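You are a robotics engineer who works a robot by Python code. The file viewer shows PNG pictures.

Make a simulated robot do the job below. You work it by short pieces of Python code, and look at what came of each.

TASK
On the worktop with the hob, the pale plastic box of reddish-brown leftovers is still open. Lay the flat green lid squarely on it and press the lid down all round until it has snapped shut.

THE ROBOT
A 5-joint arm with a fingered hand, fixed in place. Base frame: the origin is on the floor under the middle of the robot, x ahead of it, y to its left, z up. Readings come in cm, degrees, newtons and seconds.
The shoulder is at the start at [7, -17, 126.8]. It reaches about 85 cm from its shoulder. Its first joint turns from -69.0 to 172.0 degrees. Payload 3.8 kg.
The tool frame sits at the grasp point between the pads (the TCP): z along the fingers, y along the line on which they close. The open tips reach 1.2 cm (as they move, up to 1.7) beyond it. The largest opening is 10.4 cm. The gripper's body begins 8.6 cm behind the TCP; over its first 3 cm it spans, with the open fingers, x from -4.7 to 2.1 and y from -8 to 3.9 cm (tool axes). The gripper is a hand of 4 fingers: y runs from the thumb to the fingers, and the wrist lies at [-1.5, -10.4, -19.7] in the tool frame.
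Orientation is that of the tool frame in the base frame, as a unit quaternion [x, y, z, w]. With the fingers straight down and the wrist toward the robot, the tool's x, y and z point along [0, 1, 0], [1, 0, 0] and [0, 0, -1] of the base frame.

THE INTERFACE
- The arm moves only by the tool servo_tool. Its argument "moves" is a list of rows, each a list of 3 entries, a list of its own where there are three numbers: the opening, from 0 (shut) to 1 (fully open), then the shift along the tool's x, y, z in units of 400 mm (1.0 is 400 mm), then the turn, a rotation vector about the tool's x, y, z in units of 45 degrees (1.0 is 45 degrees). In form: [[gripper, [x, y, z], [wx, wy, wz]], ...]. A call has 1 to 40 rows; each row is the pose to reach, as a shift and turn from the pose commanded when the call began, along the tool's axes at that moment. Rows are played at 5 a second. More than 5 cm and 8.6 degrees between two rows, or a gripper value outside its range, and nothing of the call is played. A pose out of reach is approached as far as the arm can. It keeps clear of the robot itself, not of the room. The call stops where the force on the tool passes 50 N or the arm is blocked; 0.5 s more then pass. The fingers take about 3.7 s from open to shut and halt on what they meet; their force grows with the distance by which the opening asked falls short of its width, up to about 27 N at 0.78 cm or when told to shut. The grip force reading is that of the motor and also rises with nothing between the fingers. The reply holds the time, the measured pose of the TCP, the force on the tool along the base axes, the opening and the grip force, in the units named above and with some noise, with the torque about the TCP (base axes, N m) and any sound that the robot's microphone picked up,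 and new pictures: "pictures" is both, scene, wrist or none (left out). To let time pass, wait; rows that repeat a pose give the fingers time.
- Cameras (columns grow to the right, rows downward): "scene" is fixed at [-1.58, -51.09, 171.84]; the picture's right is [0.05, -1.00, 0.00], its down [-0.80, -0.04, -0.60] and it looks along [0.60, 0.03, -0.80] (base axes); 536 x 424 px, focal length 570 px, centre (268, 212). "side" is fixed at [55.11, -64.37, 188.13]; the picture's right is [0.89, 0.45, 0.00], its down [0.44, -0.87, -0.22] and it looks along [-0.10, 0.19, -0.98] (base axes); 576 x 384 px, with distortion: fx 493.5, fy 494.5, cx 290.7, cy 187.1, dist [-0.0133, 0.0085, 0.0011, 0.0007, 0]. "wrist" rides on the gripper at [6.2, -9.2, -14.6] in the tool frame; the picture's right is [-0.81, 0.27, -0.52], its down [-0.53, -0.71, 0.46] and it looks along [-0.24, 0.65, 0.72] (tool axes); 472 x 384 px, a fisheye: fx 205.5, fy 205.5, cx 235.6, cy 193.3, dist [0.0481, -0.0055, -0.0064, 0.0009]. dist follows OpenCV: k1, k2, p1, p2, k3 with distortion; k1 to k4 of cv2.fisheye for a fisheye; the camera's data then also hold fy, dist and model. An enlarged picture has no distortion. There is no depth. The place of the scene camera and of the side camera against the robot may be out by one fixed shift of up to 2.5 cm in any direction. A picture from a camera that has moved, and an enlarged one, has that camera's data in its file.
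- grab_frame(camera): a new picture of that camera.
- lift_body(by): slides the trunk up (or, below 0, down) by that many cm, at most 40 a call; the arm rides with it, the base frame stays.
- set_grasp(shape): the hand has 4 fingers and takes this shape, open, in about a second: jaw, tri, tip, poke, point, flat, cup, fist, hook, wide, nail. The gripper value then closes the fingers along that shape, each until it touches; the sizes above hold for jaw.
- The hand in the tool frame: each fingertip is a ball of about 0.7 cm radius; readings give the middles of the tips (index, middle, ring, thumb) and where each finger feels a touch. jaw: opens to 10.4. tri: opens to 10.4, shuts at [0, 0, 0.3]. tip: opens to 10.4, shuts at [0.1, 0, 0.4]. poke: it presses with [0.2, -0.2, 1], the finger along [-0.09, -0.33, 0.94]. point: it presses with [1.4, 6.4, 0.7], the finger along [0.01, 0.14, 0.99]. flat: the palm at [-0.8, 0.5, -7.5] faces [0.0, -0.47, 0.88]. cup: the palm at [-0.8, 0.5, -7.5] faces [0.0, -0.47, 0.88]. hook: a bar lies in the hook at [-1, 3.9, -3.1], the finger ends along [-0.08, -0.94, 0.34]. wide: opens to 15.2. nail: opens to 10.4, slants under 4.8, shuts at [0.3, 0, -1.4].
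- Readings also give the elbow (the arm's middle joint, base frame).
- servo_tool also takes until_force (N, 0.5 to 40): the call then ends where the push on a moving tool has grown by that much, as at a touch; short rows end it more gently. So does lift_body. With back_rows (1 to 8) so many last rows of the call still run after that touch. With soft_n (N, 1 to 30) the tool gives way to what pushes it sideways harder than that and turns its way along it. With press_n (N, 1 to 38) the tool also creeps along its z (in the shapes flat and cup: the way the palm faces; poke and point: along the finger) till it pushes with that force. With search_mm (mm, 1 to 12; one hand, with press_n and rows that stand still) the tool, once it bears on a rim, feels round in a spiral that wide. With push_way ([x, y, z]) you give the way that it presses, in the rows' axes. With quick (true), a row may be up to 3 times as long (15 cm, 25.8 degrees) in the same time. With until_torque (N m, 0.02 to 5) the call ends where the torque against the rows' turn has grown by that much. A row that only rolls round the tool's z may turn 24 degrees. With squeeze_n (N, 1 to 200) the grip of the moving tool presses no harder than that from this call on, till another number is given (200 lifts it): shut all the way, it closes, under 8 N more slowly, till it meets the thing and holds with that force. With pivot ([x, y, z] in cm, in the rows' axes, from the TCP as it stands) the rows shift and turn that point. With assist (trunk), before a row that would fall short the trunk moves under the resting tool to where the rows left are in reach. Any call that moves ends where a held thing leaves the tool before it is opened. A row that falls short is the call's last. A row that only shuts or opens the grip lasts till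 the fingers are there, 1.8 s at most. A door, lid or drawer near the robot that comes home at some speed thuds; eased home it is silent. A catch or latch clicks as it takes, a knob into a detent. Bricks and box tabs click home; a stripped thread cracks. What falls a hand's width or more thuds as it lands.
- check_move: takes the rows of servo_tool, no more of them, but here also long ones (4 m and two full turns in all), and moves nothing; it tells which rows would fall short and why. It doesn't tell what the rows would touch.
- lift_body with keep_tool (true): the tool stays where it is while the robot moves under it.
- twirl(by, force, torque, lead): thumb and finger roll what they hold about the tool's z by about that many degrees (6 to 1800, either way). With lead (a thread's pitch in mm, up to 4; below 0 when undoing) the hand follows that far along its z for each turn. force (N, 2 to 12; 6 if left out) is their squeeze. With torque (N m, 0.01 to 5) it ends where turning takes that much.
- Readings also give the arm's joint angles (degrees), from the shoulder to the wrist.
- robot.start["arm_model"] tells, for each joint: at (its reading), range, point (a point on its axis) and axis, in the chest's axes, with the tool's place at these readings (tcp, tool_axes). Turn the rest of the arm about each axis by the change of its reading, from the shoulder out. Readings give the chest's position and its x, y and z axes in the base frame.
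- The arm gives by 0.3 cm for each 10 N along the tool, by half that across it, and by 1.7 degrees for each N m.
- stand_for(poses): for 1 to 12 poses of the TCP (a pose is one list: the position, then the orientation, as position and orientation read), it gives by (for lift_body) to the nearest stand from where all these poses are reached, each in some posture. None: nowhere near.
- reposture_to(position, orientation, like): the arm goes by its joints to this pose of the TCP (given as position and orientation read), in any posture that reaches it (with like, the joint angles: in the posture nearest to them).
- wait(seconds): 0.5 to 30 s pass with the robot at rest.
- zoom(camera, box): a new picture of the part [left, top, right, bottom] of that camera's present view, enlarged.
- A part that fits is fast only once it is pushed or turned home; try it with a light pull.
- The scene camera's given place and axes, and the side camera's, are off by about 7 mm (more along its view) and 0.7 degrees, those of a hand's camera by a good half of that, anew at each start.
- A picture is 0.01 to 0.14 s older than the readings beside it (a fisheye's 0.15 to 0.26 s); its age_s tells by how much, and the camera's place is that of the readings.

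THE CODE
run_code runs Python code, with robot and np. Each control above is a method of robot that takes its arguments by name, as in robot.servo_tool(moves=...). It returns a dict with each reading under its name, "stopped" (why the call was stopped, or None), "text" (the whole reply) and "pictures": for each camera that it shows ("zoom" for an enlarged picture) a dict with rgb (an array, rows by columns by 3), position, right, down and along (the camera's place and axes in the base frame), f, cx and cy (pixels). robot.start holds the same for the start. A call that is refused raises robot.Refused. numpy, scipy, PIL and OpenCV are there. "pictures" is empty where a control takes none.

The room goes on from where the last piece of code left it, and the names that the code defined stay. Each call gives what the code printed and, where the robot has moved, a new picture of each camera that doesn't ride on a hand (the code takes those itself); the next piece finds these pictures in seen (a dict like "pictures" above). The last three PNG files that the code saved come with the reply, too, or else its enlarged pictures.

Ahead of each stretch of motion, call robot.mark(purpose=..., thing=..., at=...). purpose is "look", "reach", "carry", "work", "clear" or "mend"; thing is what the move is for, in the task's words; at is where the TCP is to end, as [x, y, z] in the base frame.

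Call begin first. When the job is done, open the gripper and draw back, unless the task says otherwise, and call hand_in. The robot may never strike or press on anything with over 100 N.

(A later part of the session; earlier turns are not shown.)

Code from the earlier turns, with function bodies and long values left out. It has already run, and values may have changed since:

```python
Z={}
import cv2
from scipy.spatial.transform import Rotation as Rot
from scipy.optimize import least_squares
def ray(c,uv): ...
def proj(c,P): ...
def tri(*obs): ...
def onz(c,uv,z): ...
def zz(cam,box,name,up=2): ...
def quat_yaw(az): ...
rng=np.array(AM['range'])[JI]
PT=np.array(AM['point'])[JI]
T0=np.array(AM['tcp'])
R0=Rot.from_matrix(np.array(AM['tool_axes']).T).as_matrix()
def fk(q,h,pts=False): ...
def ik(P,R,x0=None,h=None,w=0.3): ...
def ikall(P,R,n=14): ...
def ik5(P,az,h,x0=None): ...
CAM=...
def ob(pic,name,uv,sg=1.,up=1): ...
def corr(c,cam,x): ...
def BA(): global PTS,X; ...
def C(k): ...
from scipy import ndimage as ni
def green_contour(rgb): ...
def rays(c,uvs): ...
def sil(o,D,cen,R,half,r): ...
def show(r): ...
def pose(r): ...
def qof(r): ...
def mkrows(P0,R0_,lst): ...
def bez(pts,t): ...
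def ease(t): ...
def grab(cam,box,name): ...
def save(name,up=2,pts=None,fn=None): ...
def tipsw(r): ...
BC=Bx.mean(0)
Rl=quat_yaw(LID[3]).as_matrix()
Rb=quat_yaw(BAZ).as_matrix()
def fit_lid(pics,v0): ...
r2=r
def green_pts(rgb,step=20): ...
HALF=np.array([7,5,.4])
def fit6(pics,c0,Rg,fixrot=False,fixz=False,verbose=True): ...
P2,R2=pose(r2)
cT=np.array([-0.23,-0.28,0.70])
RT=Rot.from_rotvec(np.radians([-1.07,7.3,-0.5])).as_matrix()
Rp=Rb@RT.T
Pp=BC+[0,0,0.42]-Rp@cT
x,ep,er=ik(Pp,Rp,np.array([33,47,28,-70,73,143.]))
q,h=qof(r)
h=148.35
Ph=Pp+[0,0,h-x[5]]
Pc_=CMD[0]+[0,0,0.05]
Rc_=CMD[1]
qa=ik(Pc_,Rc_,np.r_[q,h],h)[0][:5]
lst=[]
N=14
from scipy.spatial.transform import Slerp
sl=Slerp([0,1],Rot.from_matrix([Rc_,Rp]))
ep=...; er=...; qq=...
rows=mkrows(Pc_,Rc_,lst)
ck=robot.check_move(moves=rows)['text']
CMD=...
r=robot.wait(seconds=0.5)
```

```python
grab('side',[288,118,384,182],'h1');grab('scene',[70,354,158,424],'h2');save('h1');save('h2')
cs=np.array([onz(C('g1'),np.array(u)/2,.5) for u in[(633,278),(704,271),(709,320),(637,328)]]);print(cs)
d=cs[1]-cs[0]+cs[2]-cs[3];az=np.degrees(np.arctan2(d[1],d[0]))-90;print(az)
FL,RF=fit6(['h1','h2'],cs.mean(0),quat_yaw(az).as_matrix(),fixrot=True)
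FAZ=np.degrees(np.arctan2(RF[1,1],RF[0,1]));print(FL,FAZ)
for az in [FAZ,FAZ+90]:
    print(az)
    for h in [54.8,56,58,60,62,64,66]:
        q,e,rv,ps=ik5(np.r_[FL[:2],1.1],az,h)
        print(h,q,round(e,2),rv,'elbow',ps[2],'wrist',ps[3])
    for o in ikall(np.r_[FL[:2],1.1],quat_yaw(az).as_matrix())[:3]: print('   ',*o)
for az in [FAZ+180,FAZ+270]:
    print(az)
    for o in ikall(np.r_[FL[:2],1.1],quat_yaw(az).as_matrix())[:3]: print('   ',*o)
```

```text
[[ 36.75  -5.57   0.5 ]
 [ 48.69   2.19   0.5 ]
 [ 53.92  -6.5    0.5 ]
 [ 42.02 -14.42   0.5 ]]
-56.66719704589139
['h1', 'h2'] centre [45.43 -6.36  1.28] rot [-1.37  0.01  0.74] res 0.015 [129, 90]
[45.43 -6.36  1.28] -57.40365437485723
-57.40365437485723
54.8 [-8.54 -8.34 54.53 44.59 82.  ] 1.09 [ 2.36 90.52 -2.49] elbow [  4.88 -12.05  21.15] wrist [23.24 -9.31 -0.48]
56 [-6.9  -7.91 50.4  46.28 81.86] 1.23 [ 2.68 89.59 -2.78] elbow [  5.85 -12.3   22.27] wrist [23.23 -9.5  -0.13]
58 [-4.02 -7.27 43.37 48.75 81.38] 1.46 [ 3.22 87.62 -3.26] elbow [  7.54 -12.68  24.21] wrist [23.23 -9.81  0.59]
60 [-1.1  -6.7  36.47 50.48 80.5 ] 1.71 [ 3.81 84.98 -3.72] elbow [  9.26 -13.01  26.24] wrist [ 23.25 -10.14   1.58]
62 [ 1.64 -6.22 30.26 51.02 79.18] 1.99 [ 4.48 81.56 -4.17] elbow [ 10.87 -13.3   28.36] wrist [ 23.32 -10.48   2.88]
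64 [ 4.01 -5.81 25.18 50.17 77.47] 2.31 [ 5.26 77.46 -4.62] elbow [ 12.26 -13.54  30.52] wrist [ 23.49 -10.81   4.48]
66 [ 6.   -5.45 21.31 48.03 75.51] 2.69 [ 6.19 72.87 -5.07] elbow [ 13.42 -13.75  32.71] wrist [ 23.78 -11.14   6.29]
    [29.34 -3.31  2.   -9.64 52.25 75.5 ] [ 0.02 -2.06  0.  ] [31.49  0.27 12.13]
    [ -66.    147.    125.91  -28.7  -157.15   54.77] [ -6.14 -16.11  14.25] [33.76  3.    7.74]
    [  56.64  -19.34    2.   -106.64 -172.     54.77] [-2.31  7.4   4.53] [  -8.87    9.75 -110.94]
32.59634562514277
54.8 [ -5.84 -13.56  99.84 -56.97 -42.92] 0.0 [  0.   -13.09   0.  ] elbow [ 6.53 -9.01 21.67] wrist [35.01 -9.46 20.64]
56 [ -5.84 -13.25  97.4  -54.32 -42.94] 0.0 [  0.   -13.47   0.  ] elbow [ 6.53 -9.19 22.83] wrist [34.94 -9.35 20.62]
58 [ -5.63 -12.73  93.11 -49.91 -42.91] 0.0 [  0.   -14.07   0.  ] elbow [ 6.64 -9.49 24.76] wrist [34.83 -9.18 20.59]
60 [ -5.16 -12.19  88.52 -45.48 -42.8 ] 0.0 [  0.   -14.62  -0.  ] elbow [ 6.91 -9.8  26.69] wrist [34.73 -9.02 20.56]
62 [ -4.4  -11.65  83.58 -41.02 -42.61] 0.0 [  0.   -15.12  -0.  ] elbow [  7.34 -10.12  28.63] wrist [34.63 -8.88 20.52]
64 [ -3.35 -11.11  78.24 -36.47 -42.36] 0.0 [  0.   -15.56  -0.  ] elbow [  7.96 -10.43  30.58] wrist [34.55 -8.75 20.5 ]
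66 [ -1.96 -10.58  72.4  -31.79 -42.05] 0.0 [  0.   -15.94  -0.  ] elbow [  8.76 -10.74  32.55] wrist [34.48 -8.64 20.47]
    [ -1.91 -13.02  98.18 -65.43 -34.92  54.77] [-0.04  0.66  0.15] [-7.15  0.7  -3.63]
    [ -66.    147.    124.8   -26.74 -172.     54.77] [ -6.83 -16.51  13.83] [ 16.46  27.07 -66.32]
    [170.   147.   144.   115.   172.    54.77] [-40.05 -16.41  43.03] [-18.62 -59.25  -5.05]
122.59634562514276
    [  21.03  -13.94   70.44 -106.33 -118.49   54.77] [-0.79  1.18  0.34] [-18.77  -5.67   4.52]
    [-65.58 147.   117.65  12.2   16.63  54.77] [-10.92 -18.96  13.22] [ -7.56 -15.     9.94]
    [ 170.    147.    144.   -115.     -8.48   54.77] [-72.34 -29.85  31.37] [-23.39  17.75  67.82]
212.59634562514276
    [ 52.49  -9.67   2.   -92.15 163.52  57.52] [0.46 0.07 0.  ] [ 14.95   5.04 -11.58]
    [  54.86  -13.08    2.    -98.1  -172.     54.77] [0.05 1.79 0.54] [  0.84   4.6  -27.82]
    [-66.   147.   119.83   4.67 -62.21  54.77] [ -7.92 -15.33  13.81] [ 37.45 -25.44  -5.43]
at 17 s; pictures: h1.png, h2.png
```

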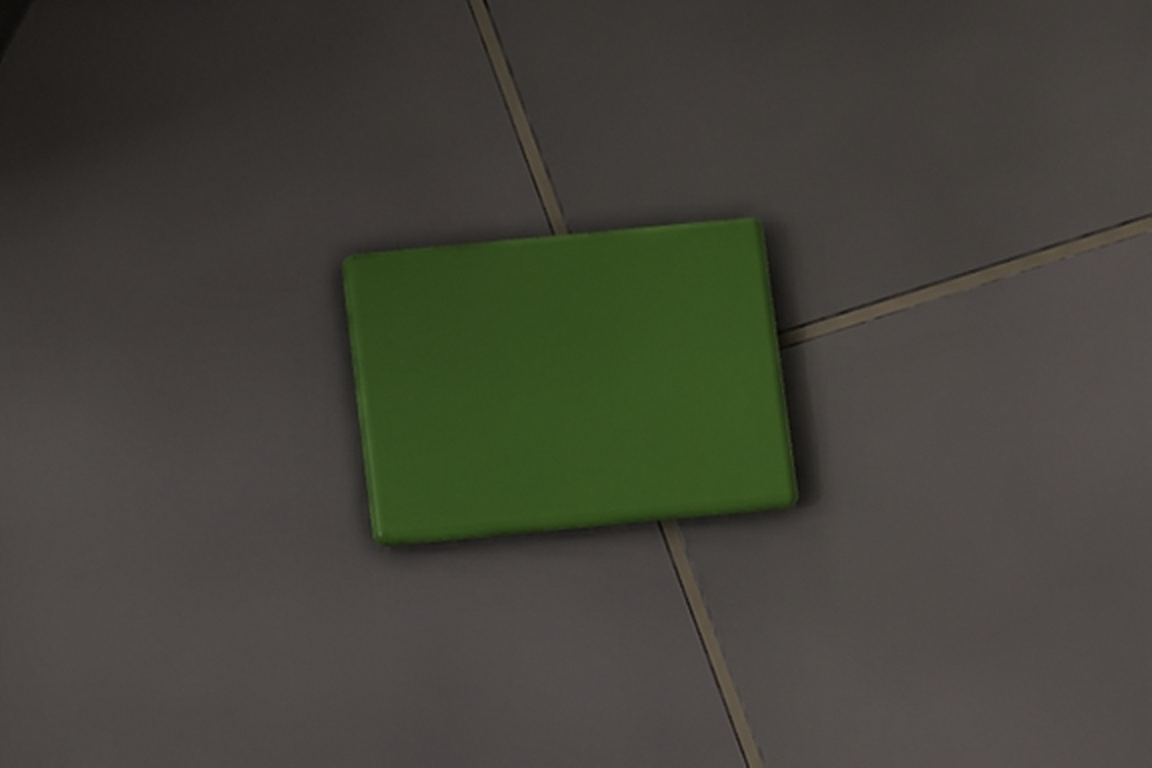

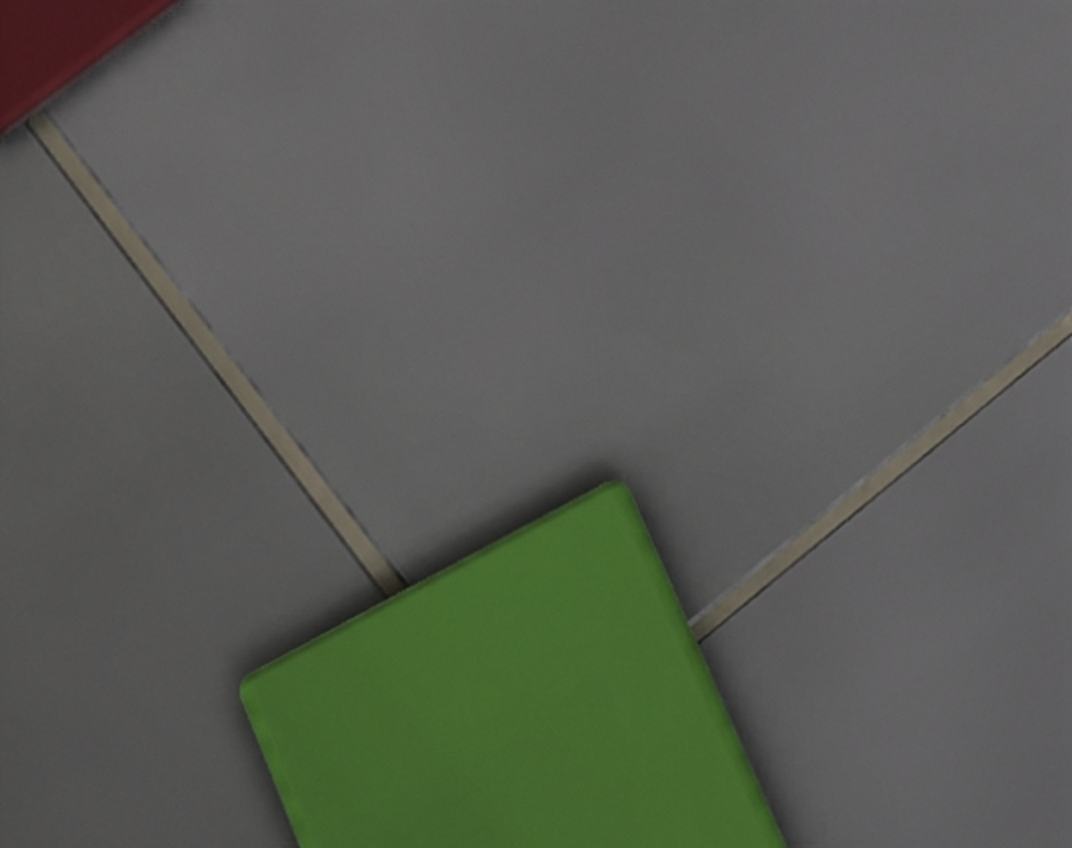

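```python
for uv in [(310,68),(283,122),(230,133),(293,18),(287,128),(235,143)]:
    print('base',uv,[onz(C('sd0'),uv,z) for z in (10,20,30)])
print('furniture',onz(C('sd0'),(378,58),0),onz(C('sd0'),(515,18),0))
def ik_az(P,tilt,h,x0=None,tx=0):
    def f(v):
        p,r=fk(v[:5],h);Rd=(quat_yaw(v[5])*Rot.from_rotvec(np.radians([tx,tilt,0]))).as_matrix()
        return np.r_[p-P,.3*np.degrees(Rot.from_matrix(r@Rd.T).as_rotvec())]
    o=least_squares(f,[15,0,50,-30,0,0] if x0 is None else x0,bounds=(np.r_[rng[:,0],-180],np.r_[rng[:,1],180]))
    return o.x,np.linalg.norm(o.fun),fk(o.x[:5],h,True)[2]
for P in [(45.4,-6.3),(37,-3),(50,-10),(54,-10),(50,-15),(50,-20),(50,-25),(45,-25),(45,-30),(40,-38)]:
    for h in(60,66,72):
        v,e,ps=ik_az(np.r_[P,1.1],2,h);print(P,h,v,round(e,2),'elbow',ps[2],'wrist',ps[3])
for P,h in [((37,-3),72),((37,-3),76),((37,-3),66),((52,-12),60),((52,-12),66),((52,-12),70)]:
    v,e,ps=ik_az(np.r_[P,1.1],2,h);p,R=fk(v[:5],h)
    print(P,h,robot.stand_for(poses=[list(map(float,p))+list(map(float,Rot.from_matrix(R).as_quat()))])['text'])
```

```text
base (310, 68) [array([22.51, 16.26, 10.  ]), array([24.35, 11.65, 20.  ]), array([26.18,  7.05, 30.  ])]
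base (283, 122) [array([23.32, -8.35, 10.  ]), array([ 25.11, -11.57,  20.  ]), array([ 26.9 , -14.79,  30.  ])]
base (230, 133) [array([  7.47, -21.39,  10.  ]), array([ 10.15, -23.87,  20.  ]), array([ 12.83, -26.36,  30.  ])]
base (293, 18) [array([ 6.73, 32.6 , 10.  ]), array([ 9.45, 27.07, 20.  ]), array([12.18, 21.55, 30.  ])]
base (287, 128) [array([25.77, -9.8 , 10.  ]), array([ 27.42, -12.93,  20.  ]), array([ 29.07, -16.07,  30.  ])]
base (235, 143) [array([ 11.05, -24.01,  10.  ]), array([ 13.52, -26.34,  20.  ]), array([ 16.  , -28.68,  30.  ])]
furniture [43.78 37.78  0.  ] [87.8 81.3  0. ]
(45.4, -6.3) 60 [ -3.94 -10.14  88.23 -48.4  -13.62  10.31] 0.0 elbow [  7.6  -11.    26.46] wrist [ 35.51 -10.32  20.75]
(45.4, -6.3) 66 [ -0.73  -8.72  72.24 -35.37 -11.25   8.96] 0.0 elbow [  9.48 -11.83  32.42] wrist [ 35.42 -10.09  20.75]
(45.4, -6.3) 72 [  6.19  -7.43  49.88 -19.72  -9.     8.04] 0.0 elbow [ 13.52 -12.58  38.86] wrist [35.36 -9.93 20.75]
(37, -3) 60 [-17.69 -16.6   98.81 -46.45 -23.53  14.17] 0.0 elbow [-0.12 -7.28 28.11] wrist [27.4  -7.68 20.75]
(37, -3) 66 [-14.2  -13.87  83.59 -34.14 -19.37  12.34] 0.0 elbow [ 1.73 -8.83 33.33] wrist [27.26 -7.37 20.75]
(37, -3) 72 [ -8.06 -11.55  64.31 -20.62 -15.89  11.25] 0.0 elbow [  5.21 -10.18  38.66] wrist [27.18 -7.18 20.75]
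(50, -10) 60 [  3.33  -5.43  81.06 -47.71  -5.7    4.88] 0.0 elbow [ 11.86 -13.76  26.44] wrist [ 39.77 -13.07  20.75]
(50, -10) 66 [  6.87  -4.72  64.04 -34.15  -4.48   4.15] 0.0 elbow [ 13.93 -14.18  32.77] wrist [ 39.74 -12.94  20.75]
(50, -10) 72 [ 15.72  -4.05  37.02 -15.91  -3.17   3.63] 0.0 elbow [ 18.97 -14.57  40.21] wrist [ 39.71 -12.84  20.75]
(54, -10) 60 [ 10.56  -4.95  72.04 -45.87  -4.78   4.74] 0.0 elbow [ 16.05 -14.04  27.3 ] wrist [ 43.77 -13.04  20.75]
(54, -10) 66 [ 15.05  -4.35  52.9  -31.15  -3.66   4.06] 0.0 elbow [ 18.59 -14.4   34.09] wrist [ 43.73 -12.92  20.75]
(54, -10) 72 [30.52 -3.76 10.97 -4.27 -2.    3.49] 0.63 elbow [ 26.7  -14.75  44.33] wrist [ 43.22 -12.88  21.19]
(50, -15) 60 [  2.71  -0.28  82.16 -47.84   2.85  -2.27] 0.0 elbow [ 11.51 -16.81  26.24] wrist [ 39.47 -16.77  20.75]
(50, -15) 66 [  6.18  -0.24  65.27 -34.42   2.92  -2.31] 0.0 elbow [ 13.55 -16.83  32.58] wrist [ 39.47 -16.76  20.75]
(50, -15) 72 [ 14.61  -0.21  39.13 -16.7    2.98  -2.33] 0.0 elbow [ 18.37 -16.85  39.91] wrist [ 39.47 -16.76  20.75]
(50, -20) 60 [  2.54   4.9   82.06 -47.85  11.46  -9.38] 0.0 elbow [ 11.4  -19.87  26.35] wrist [ 39.33 -20.45  20.75]
(50, -20) 66 [  6.08   4.25  65.11 -34.38  10.35  -8.73] 0.0 elbow [ 13.47 -19.49  32.66] wrist [ 39.34 -20.57  20.75]
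(50, -20) 72 [ 14.63   3.65  38.79 -16.56   9.19  -8.27] 0.0 elbow [ 18.37 -19.14  39.98] wrist [ 39.34 -20.66  20.75]
(50, -25) 60 [  2.8    9.94  80.78 -47.76  19.95 -16.55] 0.0 elbow [ 11.53 -22.83  26.75] wrist [ 39.36 -24.12  20.75]
(50, -25) 66 [  6.56   8.65  63.57 -34.03  17.67 -15.2 ] 0.0 elbow [ 13.72 -22.08  33.  ] wrist [ 39.34 -24.37  20.75]
(50, -25) 72 [ 15.82   7.42  35.93 -15.44  15.23 -14.25] 0.0 elbow [ 18.97 -21.36  40.43] wrist [ 39.33 -24.55  20.75]
(45, -25) 60 [ -5.89  11.15  89.96 -48.39  21.95 -16.56] 0.0 elbow [  6.47 -23.54  26.57] wrist [ 34.36 -24.12  20.75]
(45, -25) 66 [ -2.55   9.57  74.   -35.46  19.32 -15.12] 0.0 elbow [  8.41 -22.62  32.43] wrist [ 34.34 -24.38  20.75]
(45, -25) 72 [  4.25   8.13  52.13 -20.16  16.86 -14.15] 0.0 elbow [ 12.39 -21.78  38.71] wrist [ 34.33 -24.57  20.75]
(45, -30) 60 [ -5.34  16.44  87.66 -48.39  31.22 -23.99] 0.0 elbow [  6.86 -26.58  27.31] wrist [ 34.56 -27.75  20.75]
(45, -30) 66 [ -1.7   14.14  71.38 -35.03  27.24 -21.72] 0.0 elbow [  8.93 -25.27  33.02] wrist [ 34.48 -28.16  20.75]
(45, -30) 72 [  5.78  12.04  48.42 -19.02  23.47 -20.22] 0.0 elbow [ 13.23 -24.06  39.27] wrist [ 34.44 -28.44  20.75]
(40, -38) 60 [-12.47  26.48  89.43 -48.03  49.61 -36.39] 0.0 elbow [  3.28 -32.11  29.7 ] wrist [ 30.29 -33.56  20.75]
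(40, -38) 66 [ -8.14  22.6   73.17 -34.04  42.48 -32.31] 0.0 elbow [  5.44 -30.02  34.56] wrist [ 30.   -34.26  20.75]
(40, -38) 72 [ -0.13  19.08  50.74 -18.23  36.19 -29.9 ] 0.0 elbow [  9.83 -28.07  39.92] wrist [ 29.85 -34.69  20.75]
(37, -3) 72 by: None
(37, -3) 76 by: None
(37, -3) 66 by: None
(52, -12) 60 by: -80.0
(52, -12) 66 by: -80.0
(52, -12) 70 by: -80.0
at 17 s; pictures: scene, side
```

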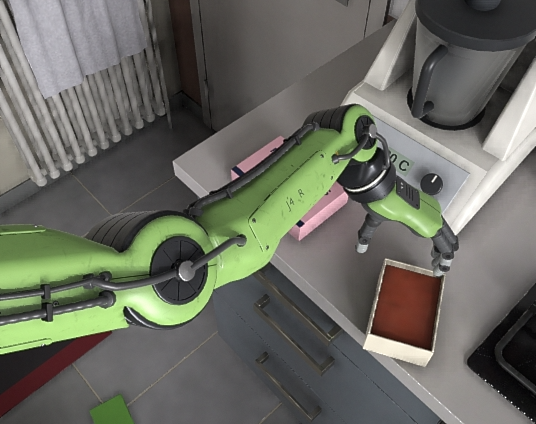

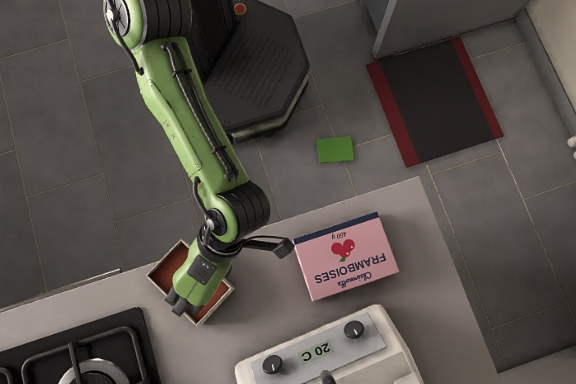

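```python
def ik_pt(P,off,tx,ty,h,x0=None):
    def f(v):
        p,r=fk(v[:5],h);Rd=(quat_yaw(v[5])*Rot.from_rotvec(np.radians([tx,ty,0]))).as_matrix()
        return np.r_[p+r@off-P,.3*np.degrees(Rot.from_matrix(r@Rd.T).as_rotvec())]
    o=least_squares(f,[15,0,50,-30,0,0] if x0 is None else x0,bounds=(np.r_[rng[:,0],-180],np.r_[rng[:,1],180]))
    return o.x,np.linalg.norm(o.fun),fk(o.x[:5],h,True)[2]
def sf(p,R):return robot.stand_for(poses=[list(map(float,p))+list(map(float,Rot.from_matrix(R).as_quat()))])['text']
TH=np.array([0,-5.95,.21])
for P in [(37,-3),(40,-10),(45,-16)]:
  for tx,ty in [(-7,0),(-7,-15),(-7,15),(0,0),(10,0)]:
    for h in(68.35,73.35):
        v,e,ps=ik_pt(np.r_[P,.7],TH,tx,ty,h);p,R=fk(v[:5],h)
        print(P,tx,ty,h,v,round(e,2),'wrist',ps[3],'idx',p+R@[.6,5.9,.35],sf(p,R))
```

```text
(37, -3) -7 0 68.35 [ -5.44 -13.42  68.13 -20.22 -19.43  12.94] 0.0 wrist [30.62 -6.   19.93] idx [48.35  0.22  2.01] by: None
(37, -3) -7 0 73.35 [  1.95 -11.48  47.42  -6.64 -16.65  12.53] 0.0 wrist [30.59 -5.96 19.93] idx [48.37  0.14  2.01] by: None
(37, -3) -7 -15 68.35 [ -6.84 -16.59  67.12 -16.27 -44.15  30.31] 0.0 wrist [29.22 -3.35 19.65] idx [46.81  3.58  1.84] by: None
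(37, -3) -7 -15 73.35 [  1.14 -14.15  45.78  -2.58 -40.8   30.14] 0.0 wrist [29.22 -3.32 19.65] idx [46.83  3.55  1.84] by: None
(37, -3) -7 15 68.35 [ -6.84 -10.2   68.24 -16.06   6.87  -7.18] 0.0 wrist [29.4  -8.61 18.87] idx [48.73 -4.05  2.15] by: None
(37, -3) -7 15 73.35 [ 0.79 -8.68 47.05 -2.38  8.9  -7.27] 0.0 wrist [29.39 -8.6  18.87] idx [48.73 -4.06  2.15] by: None
(37, -3) 0 0 68.35 [ -1.65 -13.36  65.81 -29.3  -22.58  17.98] 0.0 wrist [33.18 -5.81 20.63] idx [48.09  1.23  0.56] by: None
(37, -3) 0 0 73.35 [  5.82 -11.52  44.48 -15.   -19.28  16.79] 0.0 wrist [33.12 -5.73 20.63] idx [48.17  1.    0.56] by: None
(37, -3) 10 0 68.35 [  5.1  -13.77  58.71 -40.48 -31.48  29.86] 0.0 wrist [36.9  -4.78 21.11] idx [46.8   3.32 -1.5 ] by: None
(37, -3) 10 0 73.35 [ 14.31 -11.87  33.22 -23.25 -26.05  26.51] 0.0 wrist [36.8  -4.77 21.11] idx [47.15  2.73 -1.5 ] by: None
(40, -10) -7 0 68.35 [ -1.8   -5.74  66.84 -21.35  -8.28   5.79] 0.0 wrist [ 33.29 -12.19  19.93] idx [51.66 -8.21  2.01] by: None
(40, -10) -7 0 73.35 [ 5.47 -4.94 45.57 -7.29 -7.08  5.58] 0.0 wrist [ 33.28 -12.16  19.93] idx [51.66 -8.26  2.01] by: None
(40, -10) -7 -15 68.35 [ -3.    -8.97  66.64 -18.16 -33.46  24.07] 0.0 wrist [32.23 -9.5  19.65] idx [50.47 -4.52  1.84] by: None
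(40, -10) -7 -15 73.35 [  4.56  -7.69  45.09  -4.07 -31.65  23.87] 0.0 wrist [32.23 -9.47 19.65] idx [50.48 -4.56  1.84] by: None
(40, -10) -7 15 68.35 [ -3.38  -2.65  66.46 -17.02  17.31 -13.44] 0.0 wrist [ 31.83 -14.75  18.87] idx [ 51.55 -12.32   2.15] by: None
(40, -10) -7 15 73.35 [  4.33  -2.27  44.45  -2.71  17.85 -13.49] 0.0 wrist [ 31.82 -14.74  18.87] idx [ 51.54 -12.33   2.15] by: None
(40, -10) 0 0 68.35 [  1.88  -5.72  64.34 -29.62  -9.53   7.82] 0.0 wrist [ 35.75 -12.1   20.63] idx [51.66 -7.79  0.56] by: None
(40, -10) 0 0 73.35 [  9.37  -4.95  42.22 -14.92  -8.13   7.32] 0.0 wrist [ 35.73 -12.06  20.63] idx [51.68 -7.9   0.56] by: None
(40, -10) 10 0 68.35 [  8.35  -5.88  57.36 -39.34 -12.9   12.39] 0.0 wrist [ 39.37 -11.67  21.11] idx [51.25 -6.92 -1.5 ] by: None
(40, -10) 10 0 73.35 [ 18.05  -5.08  30.1  -21.63 -10.69  11.13] 0.0 wrist [ 39.34 -11.66  21.11] idx [51.31 -7.16 -1.5 ] by: None
(45, -16) -7 0 68.35 [  6.81   0.51  57.23 -20.05   0.72  -0.58] 0.0 wrist [ 38.09 -17.43  19.93] idx [ 56.78 -15.52   2.01] by: None
(45, -16) -7 0 73.35 [17.27  0.44 28.49 -1.78  0.6  -0.56] 0.0 wrist [ 38.09 -17.43  19.93] idx [ 56.78 -15.52   2.01] by: None
(45, -16) -7 -15 68.35 [  5.7   -2.48  57.85 -17.49 -24.41  18.45] 0.0 wrist [ 37.32 -14.74  19.65] idx [ 55.95 -11.58   1.84] by: None
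(45, -16) -7 -15 73.35 [ 15.98  -2.14  29.67   0.43 -23.84  18.39] 0.0 wrist [ 37.32 -14.73  19.65] idx [ 55.96 -11.59   1.84] by: None
(45, -16) -7 15 68.35 [  4.95   3.24  56.86 -15.78  25.46 -19.22] 0.0 wrist [ 36.39 -19.9   18.87] idx [ 56.25 -19.47   2.15] by: None
(45, -16) -7 15 73.35 [ 16.34   2.78  26.44   3.26  24.68 -19.18] 0.0 wrist [ 36.39 -19.91  18.87] idx [ 56.26 -19.46   2.15] by: None
(45, -16) 0 0 68.35 [ 10.81   0.5   53.53 -27.36   0.82  -0.76] 0.0 wrist [ 40.48 -17.44  20.63] idx [ 56.86 -15.56   0.56] by: None
(45, -16) 0 0 73.35 [24.89  0.44 16.63 -4.53  0.66 -0.71] 0.0 wrist [ 40.48 -17.44  20.63] idx [ 56.86 -15.55   0.56] by: None
(45, -16) 10 0 68.35 [ 18.23   0.52  43.72 -34.97   1.08  -1.13] 0.0 wrist [ 44.   -17.48  21.11] idx [ 56.66 -15.63  -1.5 ] by: None
(45, -16) 10 0 73.35 [ 29.75   0.52  10.97 -11.59   1.32  -1.42] 1.27 wrist [ 42.61 -17.54  21.95] idx [ 56.11 -15.7   -0.16] by: -80.0
at 17 s; pictures: scene, side
```

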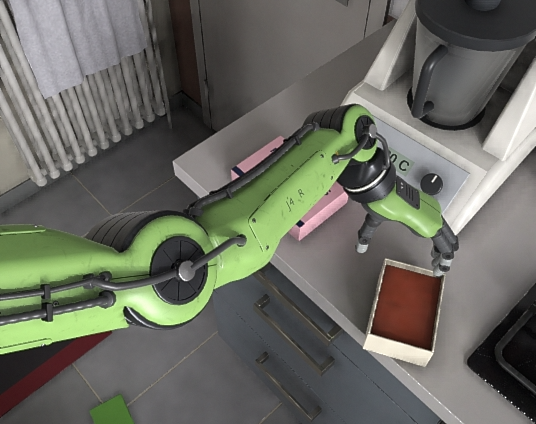

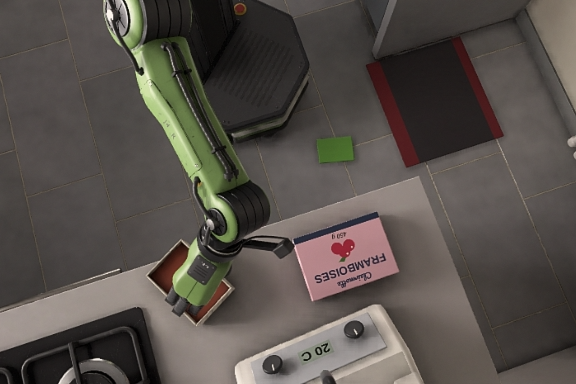

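```python
import time
WO=R0.T@(PT[3]-T0);print(WO)
t0=time.time()
for wy in(-16.7,-5):
  for wz in (20.7,23,25,27,30):
    line=''
    for wx in range(30,46,2):
        h=68.35 if wz<22 else 73.35
        v,e,ps=ik_pt(np.array([wx,wy,wz]),WO,0,0,h);p,R=fk(v[:5],h)
        line+=f' {wx}:{sf(p,R)[4:]}'
    print(wy,wz,line,round(time.time()-t0))
```

```text
[ -1.5  -10.45 -19.72]
-16.7 20.7  30:None 32:None 34:None 36:None 38:None 40:None 42:-80.0 44:None 1
-16.7 23  30:None 32:None 34:None 36:None 38:None 40:None 42:-80.0 44:-80.0 2
-16.7 25  30:-70.0 32:-70.0 34:None 36:None 38:None 40:-80.0 42:-80.0 44:-80.0 3
-16.7 27  30:-70.0 32:-70.0 34:-70.0 36:-80.0 38:-80.0 40:-80.0 42:-80.0 44:-80.0 3
-16.7 30  30:-80.0 32:-80.0 34:-80.0 36:-80.0 38:-80.0 40:-80.0 42:-80.0 44:-80.0 4
-5 20.7  30:None 32:None 34:None 36:None 38:None 40:None 42:None 44:None 5
-5 23  30:None 32:None 34:None 36:None 38:None 40:None 42:None 44:None 6
-5 25  30:None 32:None 34:None 36:None 38:None 40:None 42:None 44:None 7
-5 27  30:None 32:None 34:None 36:None 38:None 40:None 42:None 44:None 8
-5 30  30:None 32:None 34:None 36:None 38:None 40:None 42:None 44:None 8
at 17 s; pictures: scene, side
```

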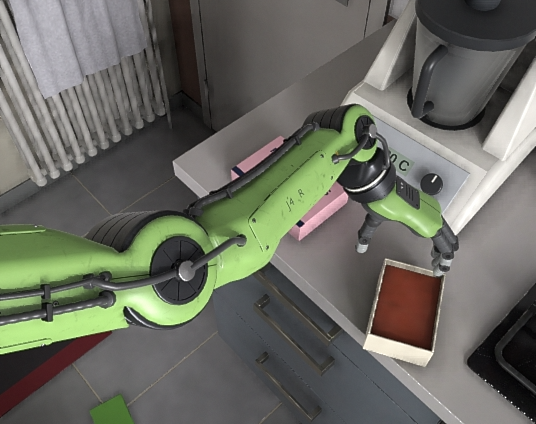

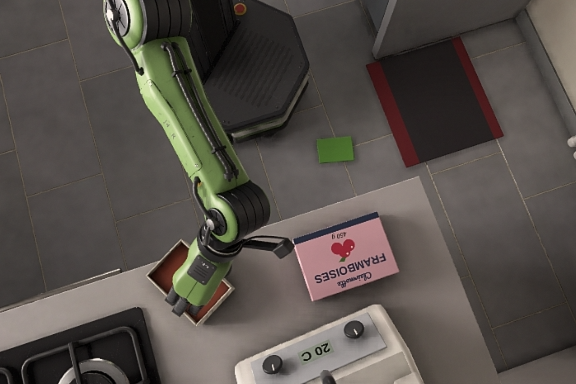

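```python
q,_=qof(r);h=148.35
Pn,Rn=pose(r)
qa=ik(Pn,Rn,np.r_[q,h],h)[0][:5]
v,e,ps=ik_pt(np.array([50,-13,96.]),np.zeros(3),0,0,h);qb=v[:5];print(qa,qb)
lst=[];N=18
for i in range(1,N+1):
    t=ease(i/N);qq=qa+(qb-qa)*t;qq[2]+=4*np.sin(np.pi*t)
    p,R=fk(qq,h);lst.append((0.58,p,R));print(p,'past edge',round((99.8-(p[0]-p[1]))/1.414,1))
rows=mkrows(Pn,Rn,lst)
print(robot.check_move(moves=rows)['text'])
```

```text
[ 31.97  45.45  37.39 -71.77  68.65] [  2.21  -2.94  96.02 -61.34  -4.89]
[ 42.79 -67.16 102.6 ] past edge -7.2
[ 44.37 -64.98 101.62] past edge -6.8
[ 46.05 -62.28 100.53] past edge -6.0
[ 47.73 -59.11  99.37] past edge -5.0
[ 49.29 -55.51  98.23] past edge -3.5
[ 50.64 -51.56  97.14] past edge -1.7
[ 51.7  -47.38  96.18] past edge 0.5
[ 52.44 -43.09  95.37] past edge 3.0
[ 52.86 -38.79  94.75] past edge 5.8
[ 52.99 -34.61  94.32] past edge 8.6
[ 52.88 -30.65  94.09] past edge 11.5
[ 52.58 -26.97  94.04] past edge 14.3
[ 52.16 -23.64  94.16] past edge 17.0
[ 51.67 -20.68  94.41] past edge 19.4
[ 51.18 -18.14  94.76] past edge 21.6
[ 50.72 -16.01  95.18] past edge 23.4
[ 50.32 -14.3   95.61] past edge 24.9
[ 50. -13.  96.] past edge 26.0
every row is in reach
fingertips at the last pose, as now bent (base frame): [[55.1, -12.1, 95.4], [55.3, -13.8, 95.4], [55.4, -15.4, 95.7], [44.9, -13.4, 95.5]]
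at 17 s; pictures: scene, side
```

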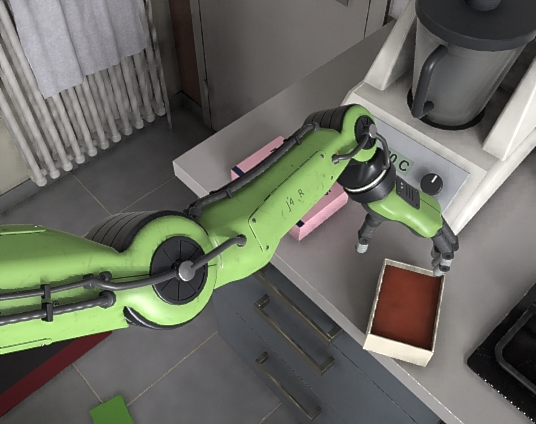

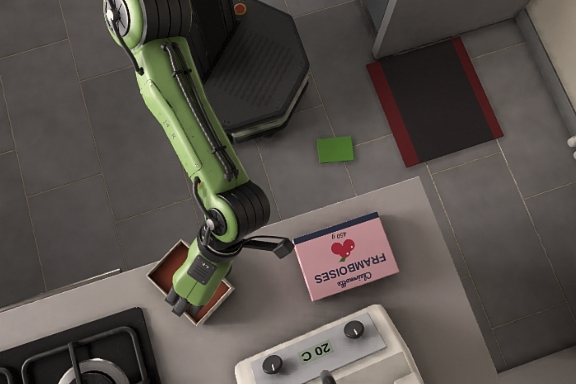

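```python
def path(P0,R0_,ctrl,Rend,h,N,g,q_init,w=.05,ez=ease,verbose=False):
    sl=Slerp([0,1],Rot.from_matrix([R0_,Rend]));qq=np.array(q_init,float);lst=[]
    for i in range(1,N+1):
        t=ez(i/N);P=bez([P0]+list(ctrl),t)
        xx,ep,er=ik(P,sl(min(t,1)).as_matrix(),np.r_[qq,h],h,w=w);qq=xx[:5]
        lst.append((g(t) if callable(g) else g,*fk(qq,h)))
        if verbose:print(P,qq,ep,er,'past edge',round((99.8-(P[0]-P[1]))/1.414,1))
    return lst
v,e,ps=ik_pt(np.array([50,-13,88.]),np.zeros(3),0,0,h);pe,Re=fk(v[:5],h)
lst=path(Pn,Rn,[[46,-45,105],[50,-25,102],pe],Re,h,18,0.58,qa,verbose=True)
rows=mkrows(Pn,Rn,lst)
ck=robot.check_move(moves=rows)['text'];print(ck)
if ck.startswith('every'):
    robot.mark(purpose='mend',thing='flat green lid',at=[50,-13,16])
    r=robot.servo_tool(moves=rows);show(r);CMD=list(lst[-1][1:])
    if not r['stopped']:
        r=robot.lift_body(by=-40);show(r)
    if not r['stopped']:
        r=robot.lift_body(by=-32);show(r)
    Z['i1']=robot.grab_frame(camera='wrist')['pictures']['wrist'];CAM['i1']='wrist';save('i1')
```

```text
[ 41.89 -66.53 103.55] [ 27.82  44.47  46.07 -77.31  68.72] [ 0.01 -0.01 -0.01] [-0.51  2.07 -0.87] past edge -6.1
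[ 42.43 -63.69 103.68] [ 21.41  43.62  58.01 -81.82  70.21] [ 0.01 -0.   -0.01] [-2.51  2.33 -1.06] past edge -4.5
[ 43.06 -60.39 103.77] [ 16.56  42.49  68.03 -85.01  70.26] [ 0.01  0.   -0.01] [-3.44  2.18 -1.12] past edge -2.6
[ 43.76 -56.74 103.79] [ 12.81  40.96  76.69 -87.09  69.14] [ 0.01  0.   -0.01] [-3.51  1.75 -1.04] past edge -0.5
[ 44.5  -52.83 103.69] [  9.72  38.99  84.28 -87.94  67.16] [ 0.01  0.   -0.  ] [-2.95  0.94 -0.81] past edge 1.7
[ 45.26 -48.76 103.45] [  7.58  36.38  90.34 -87.9   63.88] [ 0.  0. -0.] [-1.73  0.37 -0.49] past edge 4.1
[ 46.02 -44.62 103.02] [  6.08  33.17  94.98 -86.94  59.48] [ 0.  0. -0.] [-0.16  0.05 -0.05] past edge 6.5
[ 46.75 -40.5  102.4 ] [  5.01  29.45  98.25 -85.07  54.14] [-0. -0.  0.] [ 1.47 -0.06  0.5 ] past edge 8.9
[ 47.43 -36.48 101.55] [  4.22  25.34 100.16 -82.37  48.  ] [-0.   -0.01  0.  ] [2.93 0.04 1.12] past edge 11.2
[ 48.05 -32.62 100.48] [  3.57  21.03 100.81 -78.9   41.31] [-0.   -0.01  0.  ] [4.02 0.2  1.74] past edge 13.5
[ 48.59 -29.    99.19] [  3.    16.73 100.3  -74.77  34.31] [-0.   -0.01  0.  ] [4.64 0.33 2.26] past edge 15.7
[ 49.04 -25.66  97.71] [  2.55  12.59  98.74 -70.23  27.24] [-0.   -0.01  0.  ] [4.76 0.4  2.56] past edge 17.8
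[ 49.39 -22.65  96.08] [  2.19   8.81  96.32 -65.36  20.4 ] [-0.   -0.01  0.  ] [4.45 0.33 2.6 ] past edge 19.6
[ 49.65 -19.98  94.35] [  2.04   5.49  93.18 -60.49  13.98] [-0.   -0.01  0.  ] [3.78 0.2  2.35] past edge 21.3
[ 49.83 -17.67  92.59] [  2.14   2.69  89.52 -55.84   8.2 ] [ 0.   -0.01  0.  ] [2.88 0.08 1.87] past edge 22.8
[ 49.94 -15.74  90.88] [  2.49   0.45  85.58 -51.63   3.19] [ 0. -0.  0.] [1.87 0.04 1.25] past edge 24.1
[ 49.99 -14.19  89.32] [  3.04  -1.26  81.67 -47.98  -0.93] [ 0. -0.  0.] [0.88 0.06 0.59] past edge 25.2
[ 50. -13.  88.] [  3.64  -2.48  78.15 -44.94  -4.12] [ 0. -0.  0.] [0.   0.06 0.  ] past edge 26.0
every row is in reach
fingertips at the last pose, as now bent (base frame): [[55.1, -12.1, 87.4], [55.2, -13.8, 87.4], [55.3, -15.4, 87.7], [44.9, -13.3, 87.5]]
{'stopped': None, 'time_s': 21.4, 'position': [50.11, -13.02, 87.77], 'orientation': [0.685, 0.729, -0.003, -0.001], 'force': [-0.1, -0.2, 0.6], 'torque': [-0.02, 0.0, 0.01], 'opening': 8.7, 'gripper_force': 0.1, 'shape': 'wide', 'fingertips': [[0.58, 5.18, 0.49], [-1.08, 5.18, 0.39], [-2.66, 5.06, 0.17], [0.02, -5.22, 0.29]], 'joint angles': [4.0, -2.4, 0.0, 77.5, 0.0, -45.0, -4.3], 'elbow': [12.53, -15.54, 114.64], "joints allow a turn about the tool's z of": [0.0, 0.0], 'trunk travel left (down, up)': [-93.5, 0.5], 'chest position': [-0.07, -0.04, 148.2]}
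{'stopped': None, 'time_s': 26.5, 'position': [50.13, -13.02, 47.7], 'orientation': [0.685, 0.728, -0.003, -0.002], 'force': [0.7, -0.6, 0.3], 'torque': [-0.01, 0.0, 0.0], 'opening': 8.7, 'gripper_force': 0.1, 'shape': 'wide', 'fingertips': [[0.58, 5.18, 0.49], [-1.08, 5.18, 0.39], [-2.66, 5.06, 0.17], [0.02, -5.22, 0.29]], 'joint angles': [3.9, -2.4, 0.0, 77.8, 0.0, -45.2, -4.1], 'elbow': [12.22, -15.4, 74.66], 'trunk travel left (down, up)': [-53.5, 40.5], 'chest position': [-0.04, 0.04, 108.24]}
{'stopped': None, 'time_s': 30.7, 'position': [50.23, -13.05, 15.86], 'orientation': [0.685, 0.728, -0.003, -0.002], 'force': [-0.6, 0.3, 0.1], 'torque': [0.0, 0.01, 0.03], 'opening': 8.7, 'gripper_force': 0.0, 'shape': 'wide', 'fingertips': [[0.58, 5.18, 0.49], [-1.08, 5.18, 0.39], [-2.66, 5.06, 0.17], [0.02, -5.22, 0.29]], 'joint angles': [3.9, -2.4, 0.0, 78.1, 0.0, -45.4, -4.1], 'elbow': [12.06, -15.61, 42.55], 'trunk travel left (down, up)': [-21.5, 72.5], 'chest position': [-0.04, 0.05, 76.03]}
at 31 s; pictures: scene, side, i1.png
```

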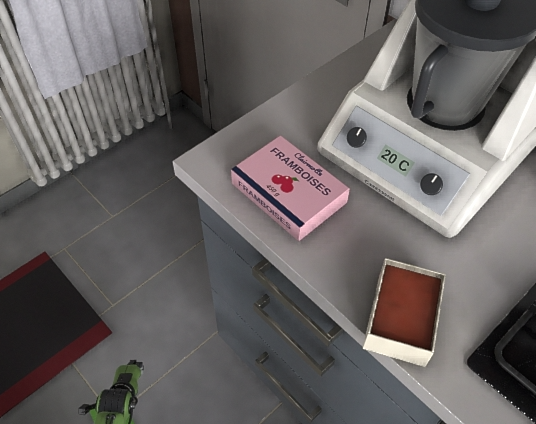

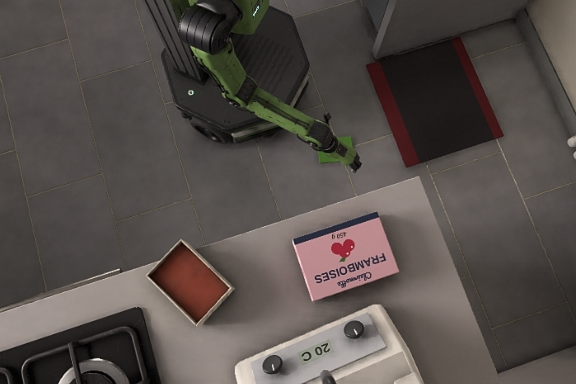

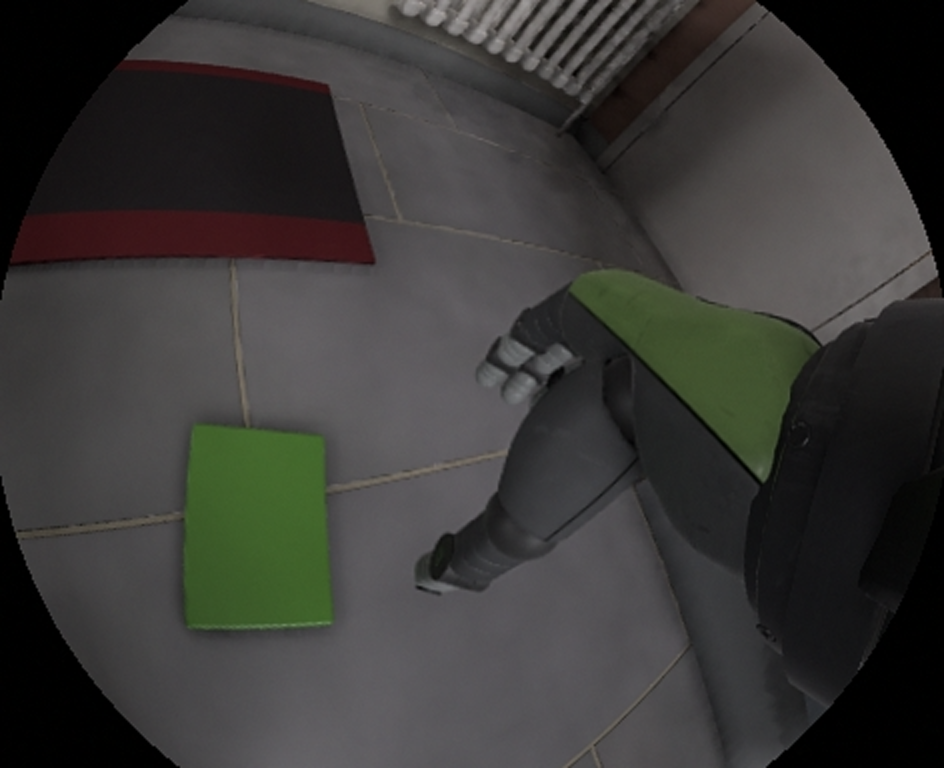

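```python
grab('wrist',[75,200,185,325],'i2');save('i2')
FL,RF=fit6(['i2'],np.array([45.4,-6.2,.55]),quat_yaw(FAZ).as_matrix())
h=76.3
Pn=CMD[0]-[0,0,72];Rn=CMD[1];CMD=[Pn,Rn]
qn=ik(Pn,Rn,np.r_[qof(r)[0],h],h)[0][:5]
def ck_q(qb,n=5):
    lst=[(0.58,*fk(qn+(qb-qn)*i/n,h)) for i in range(1,n+1)]
    return robot.check_move(moves=mkrows(Pn,Rn,lst))['text'].split('\n')[0]
for P in [(37,-3),(40,-10),(43,-15)]:
  for tx,ty in [(-7,0),(0,0),(10,0)]:
        v,e,ps=ik_pt(np.r_[P,.7],TH,tx,ty,h)
        print(P,tx,ty,v,round(e,2),'wrist',ps[3],ck_q(v[:5]))
```

```text
['i2'] centre [45.83 -6.4   0.43] rot [ 0.6   0.57 -0.23] res 0.004 [172]
(37, -3) -7 0 [ 11.32 -10.39  24.76   6.77 -14.75  12.78] 0.0 wrist [30.61 -5.99 19.93] would fall short: row 4, 5 (row 4: the arm would meet the robot's body; short by 1.0 cm and 1.0 degrees; no clear posture reaches the last pose from here; with assist the robot looks for a place from which the rows are in reach)
(37, -3) 0 0 [ 18.6  -10.42  14.22   2.73 -16.55  16.71] 0.0 wrist [33.12 -5.73 20.63] would fall short: row 5 (row 5: the arm would meet the robot's body; short by 0.9 cm and 1.0 degrees; no clear posture reaches the last pose from here; with assist the robot looks for a place from which the rows are in reach)
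(37, -3) 10 0 [ 22.73 -10.83  10.96  -6.85 -20.87  22.69] 1.16 wrist [35.62 -5.26 21.94] would fall short: row 5 (row 5: the arm is stretched; short by 0.8 cm and 1.0 degrees; no clear posture reaches the last pose from here; with assist the robot looks for a place from which the rows are in reach)
(40, -10) -7 0 [16.32 -4.46 19.12  8.34 -6.17  5.7 ] 0.0 wrist [ 33.29 -12.17  19.93] every row is in reach
(40, -10) 0 0 [22.23 -4.49 10.98  3.8  -6.87  7.18] 0.29 wrist [ 35.5  -12.09  20.85] every row is in reach
(40, -10) 10 0 [24.73 -4.63 10.96 -6.83 -8.4   9.28] 1.44 wrist [ 37.88 -11.94  22.15] every row is in reach
(43, -15) -7 0 [22.23 -0.38 10.97 11.22 -0.61  0.58] 0.9 wrist [ 35.57 -16.56  20.67] would fall short: row 5 (row 5: the arm is stretched; short by 0.3 cm and 0.0 degrees; no clear posture reaches the last pose from here; with assist the robot looks for a place from which the rows are in reach)
(43, -15) 0 0 [24.15 -0.37 10.97  3.22 -0.61  0.62] 1.37 wrist [ 37.41 -16.57  21.66] every row is in reach
(43, -15) 10 0 [26.41 -0.3  10.96 -6.65 -0.12  0.22] 2.5 wrist [ 39.54 -16.64  22.9 ] every row is in reach
at 31 s; pictures: scene, side, i2.png
```

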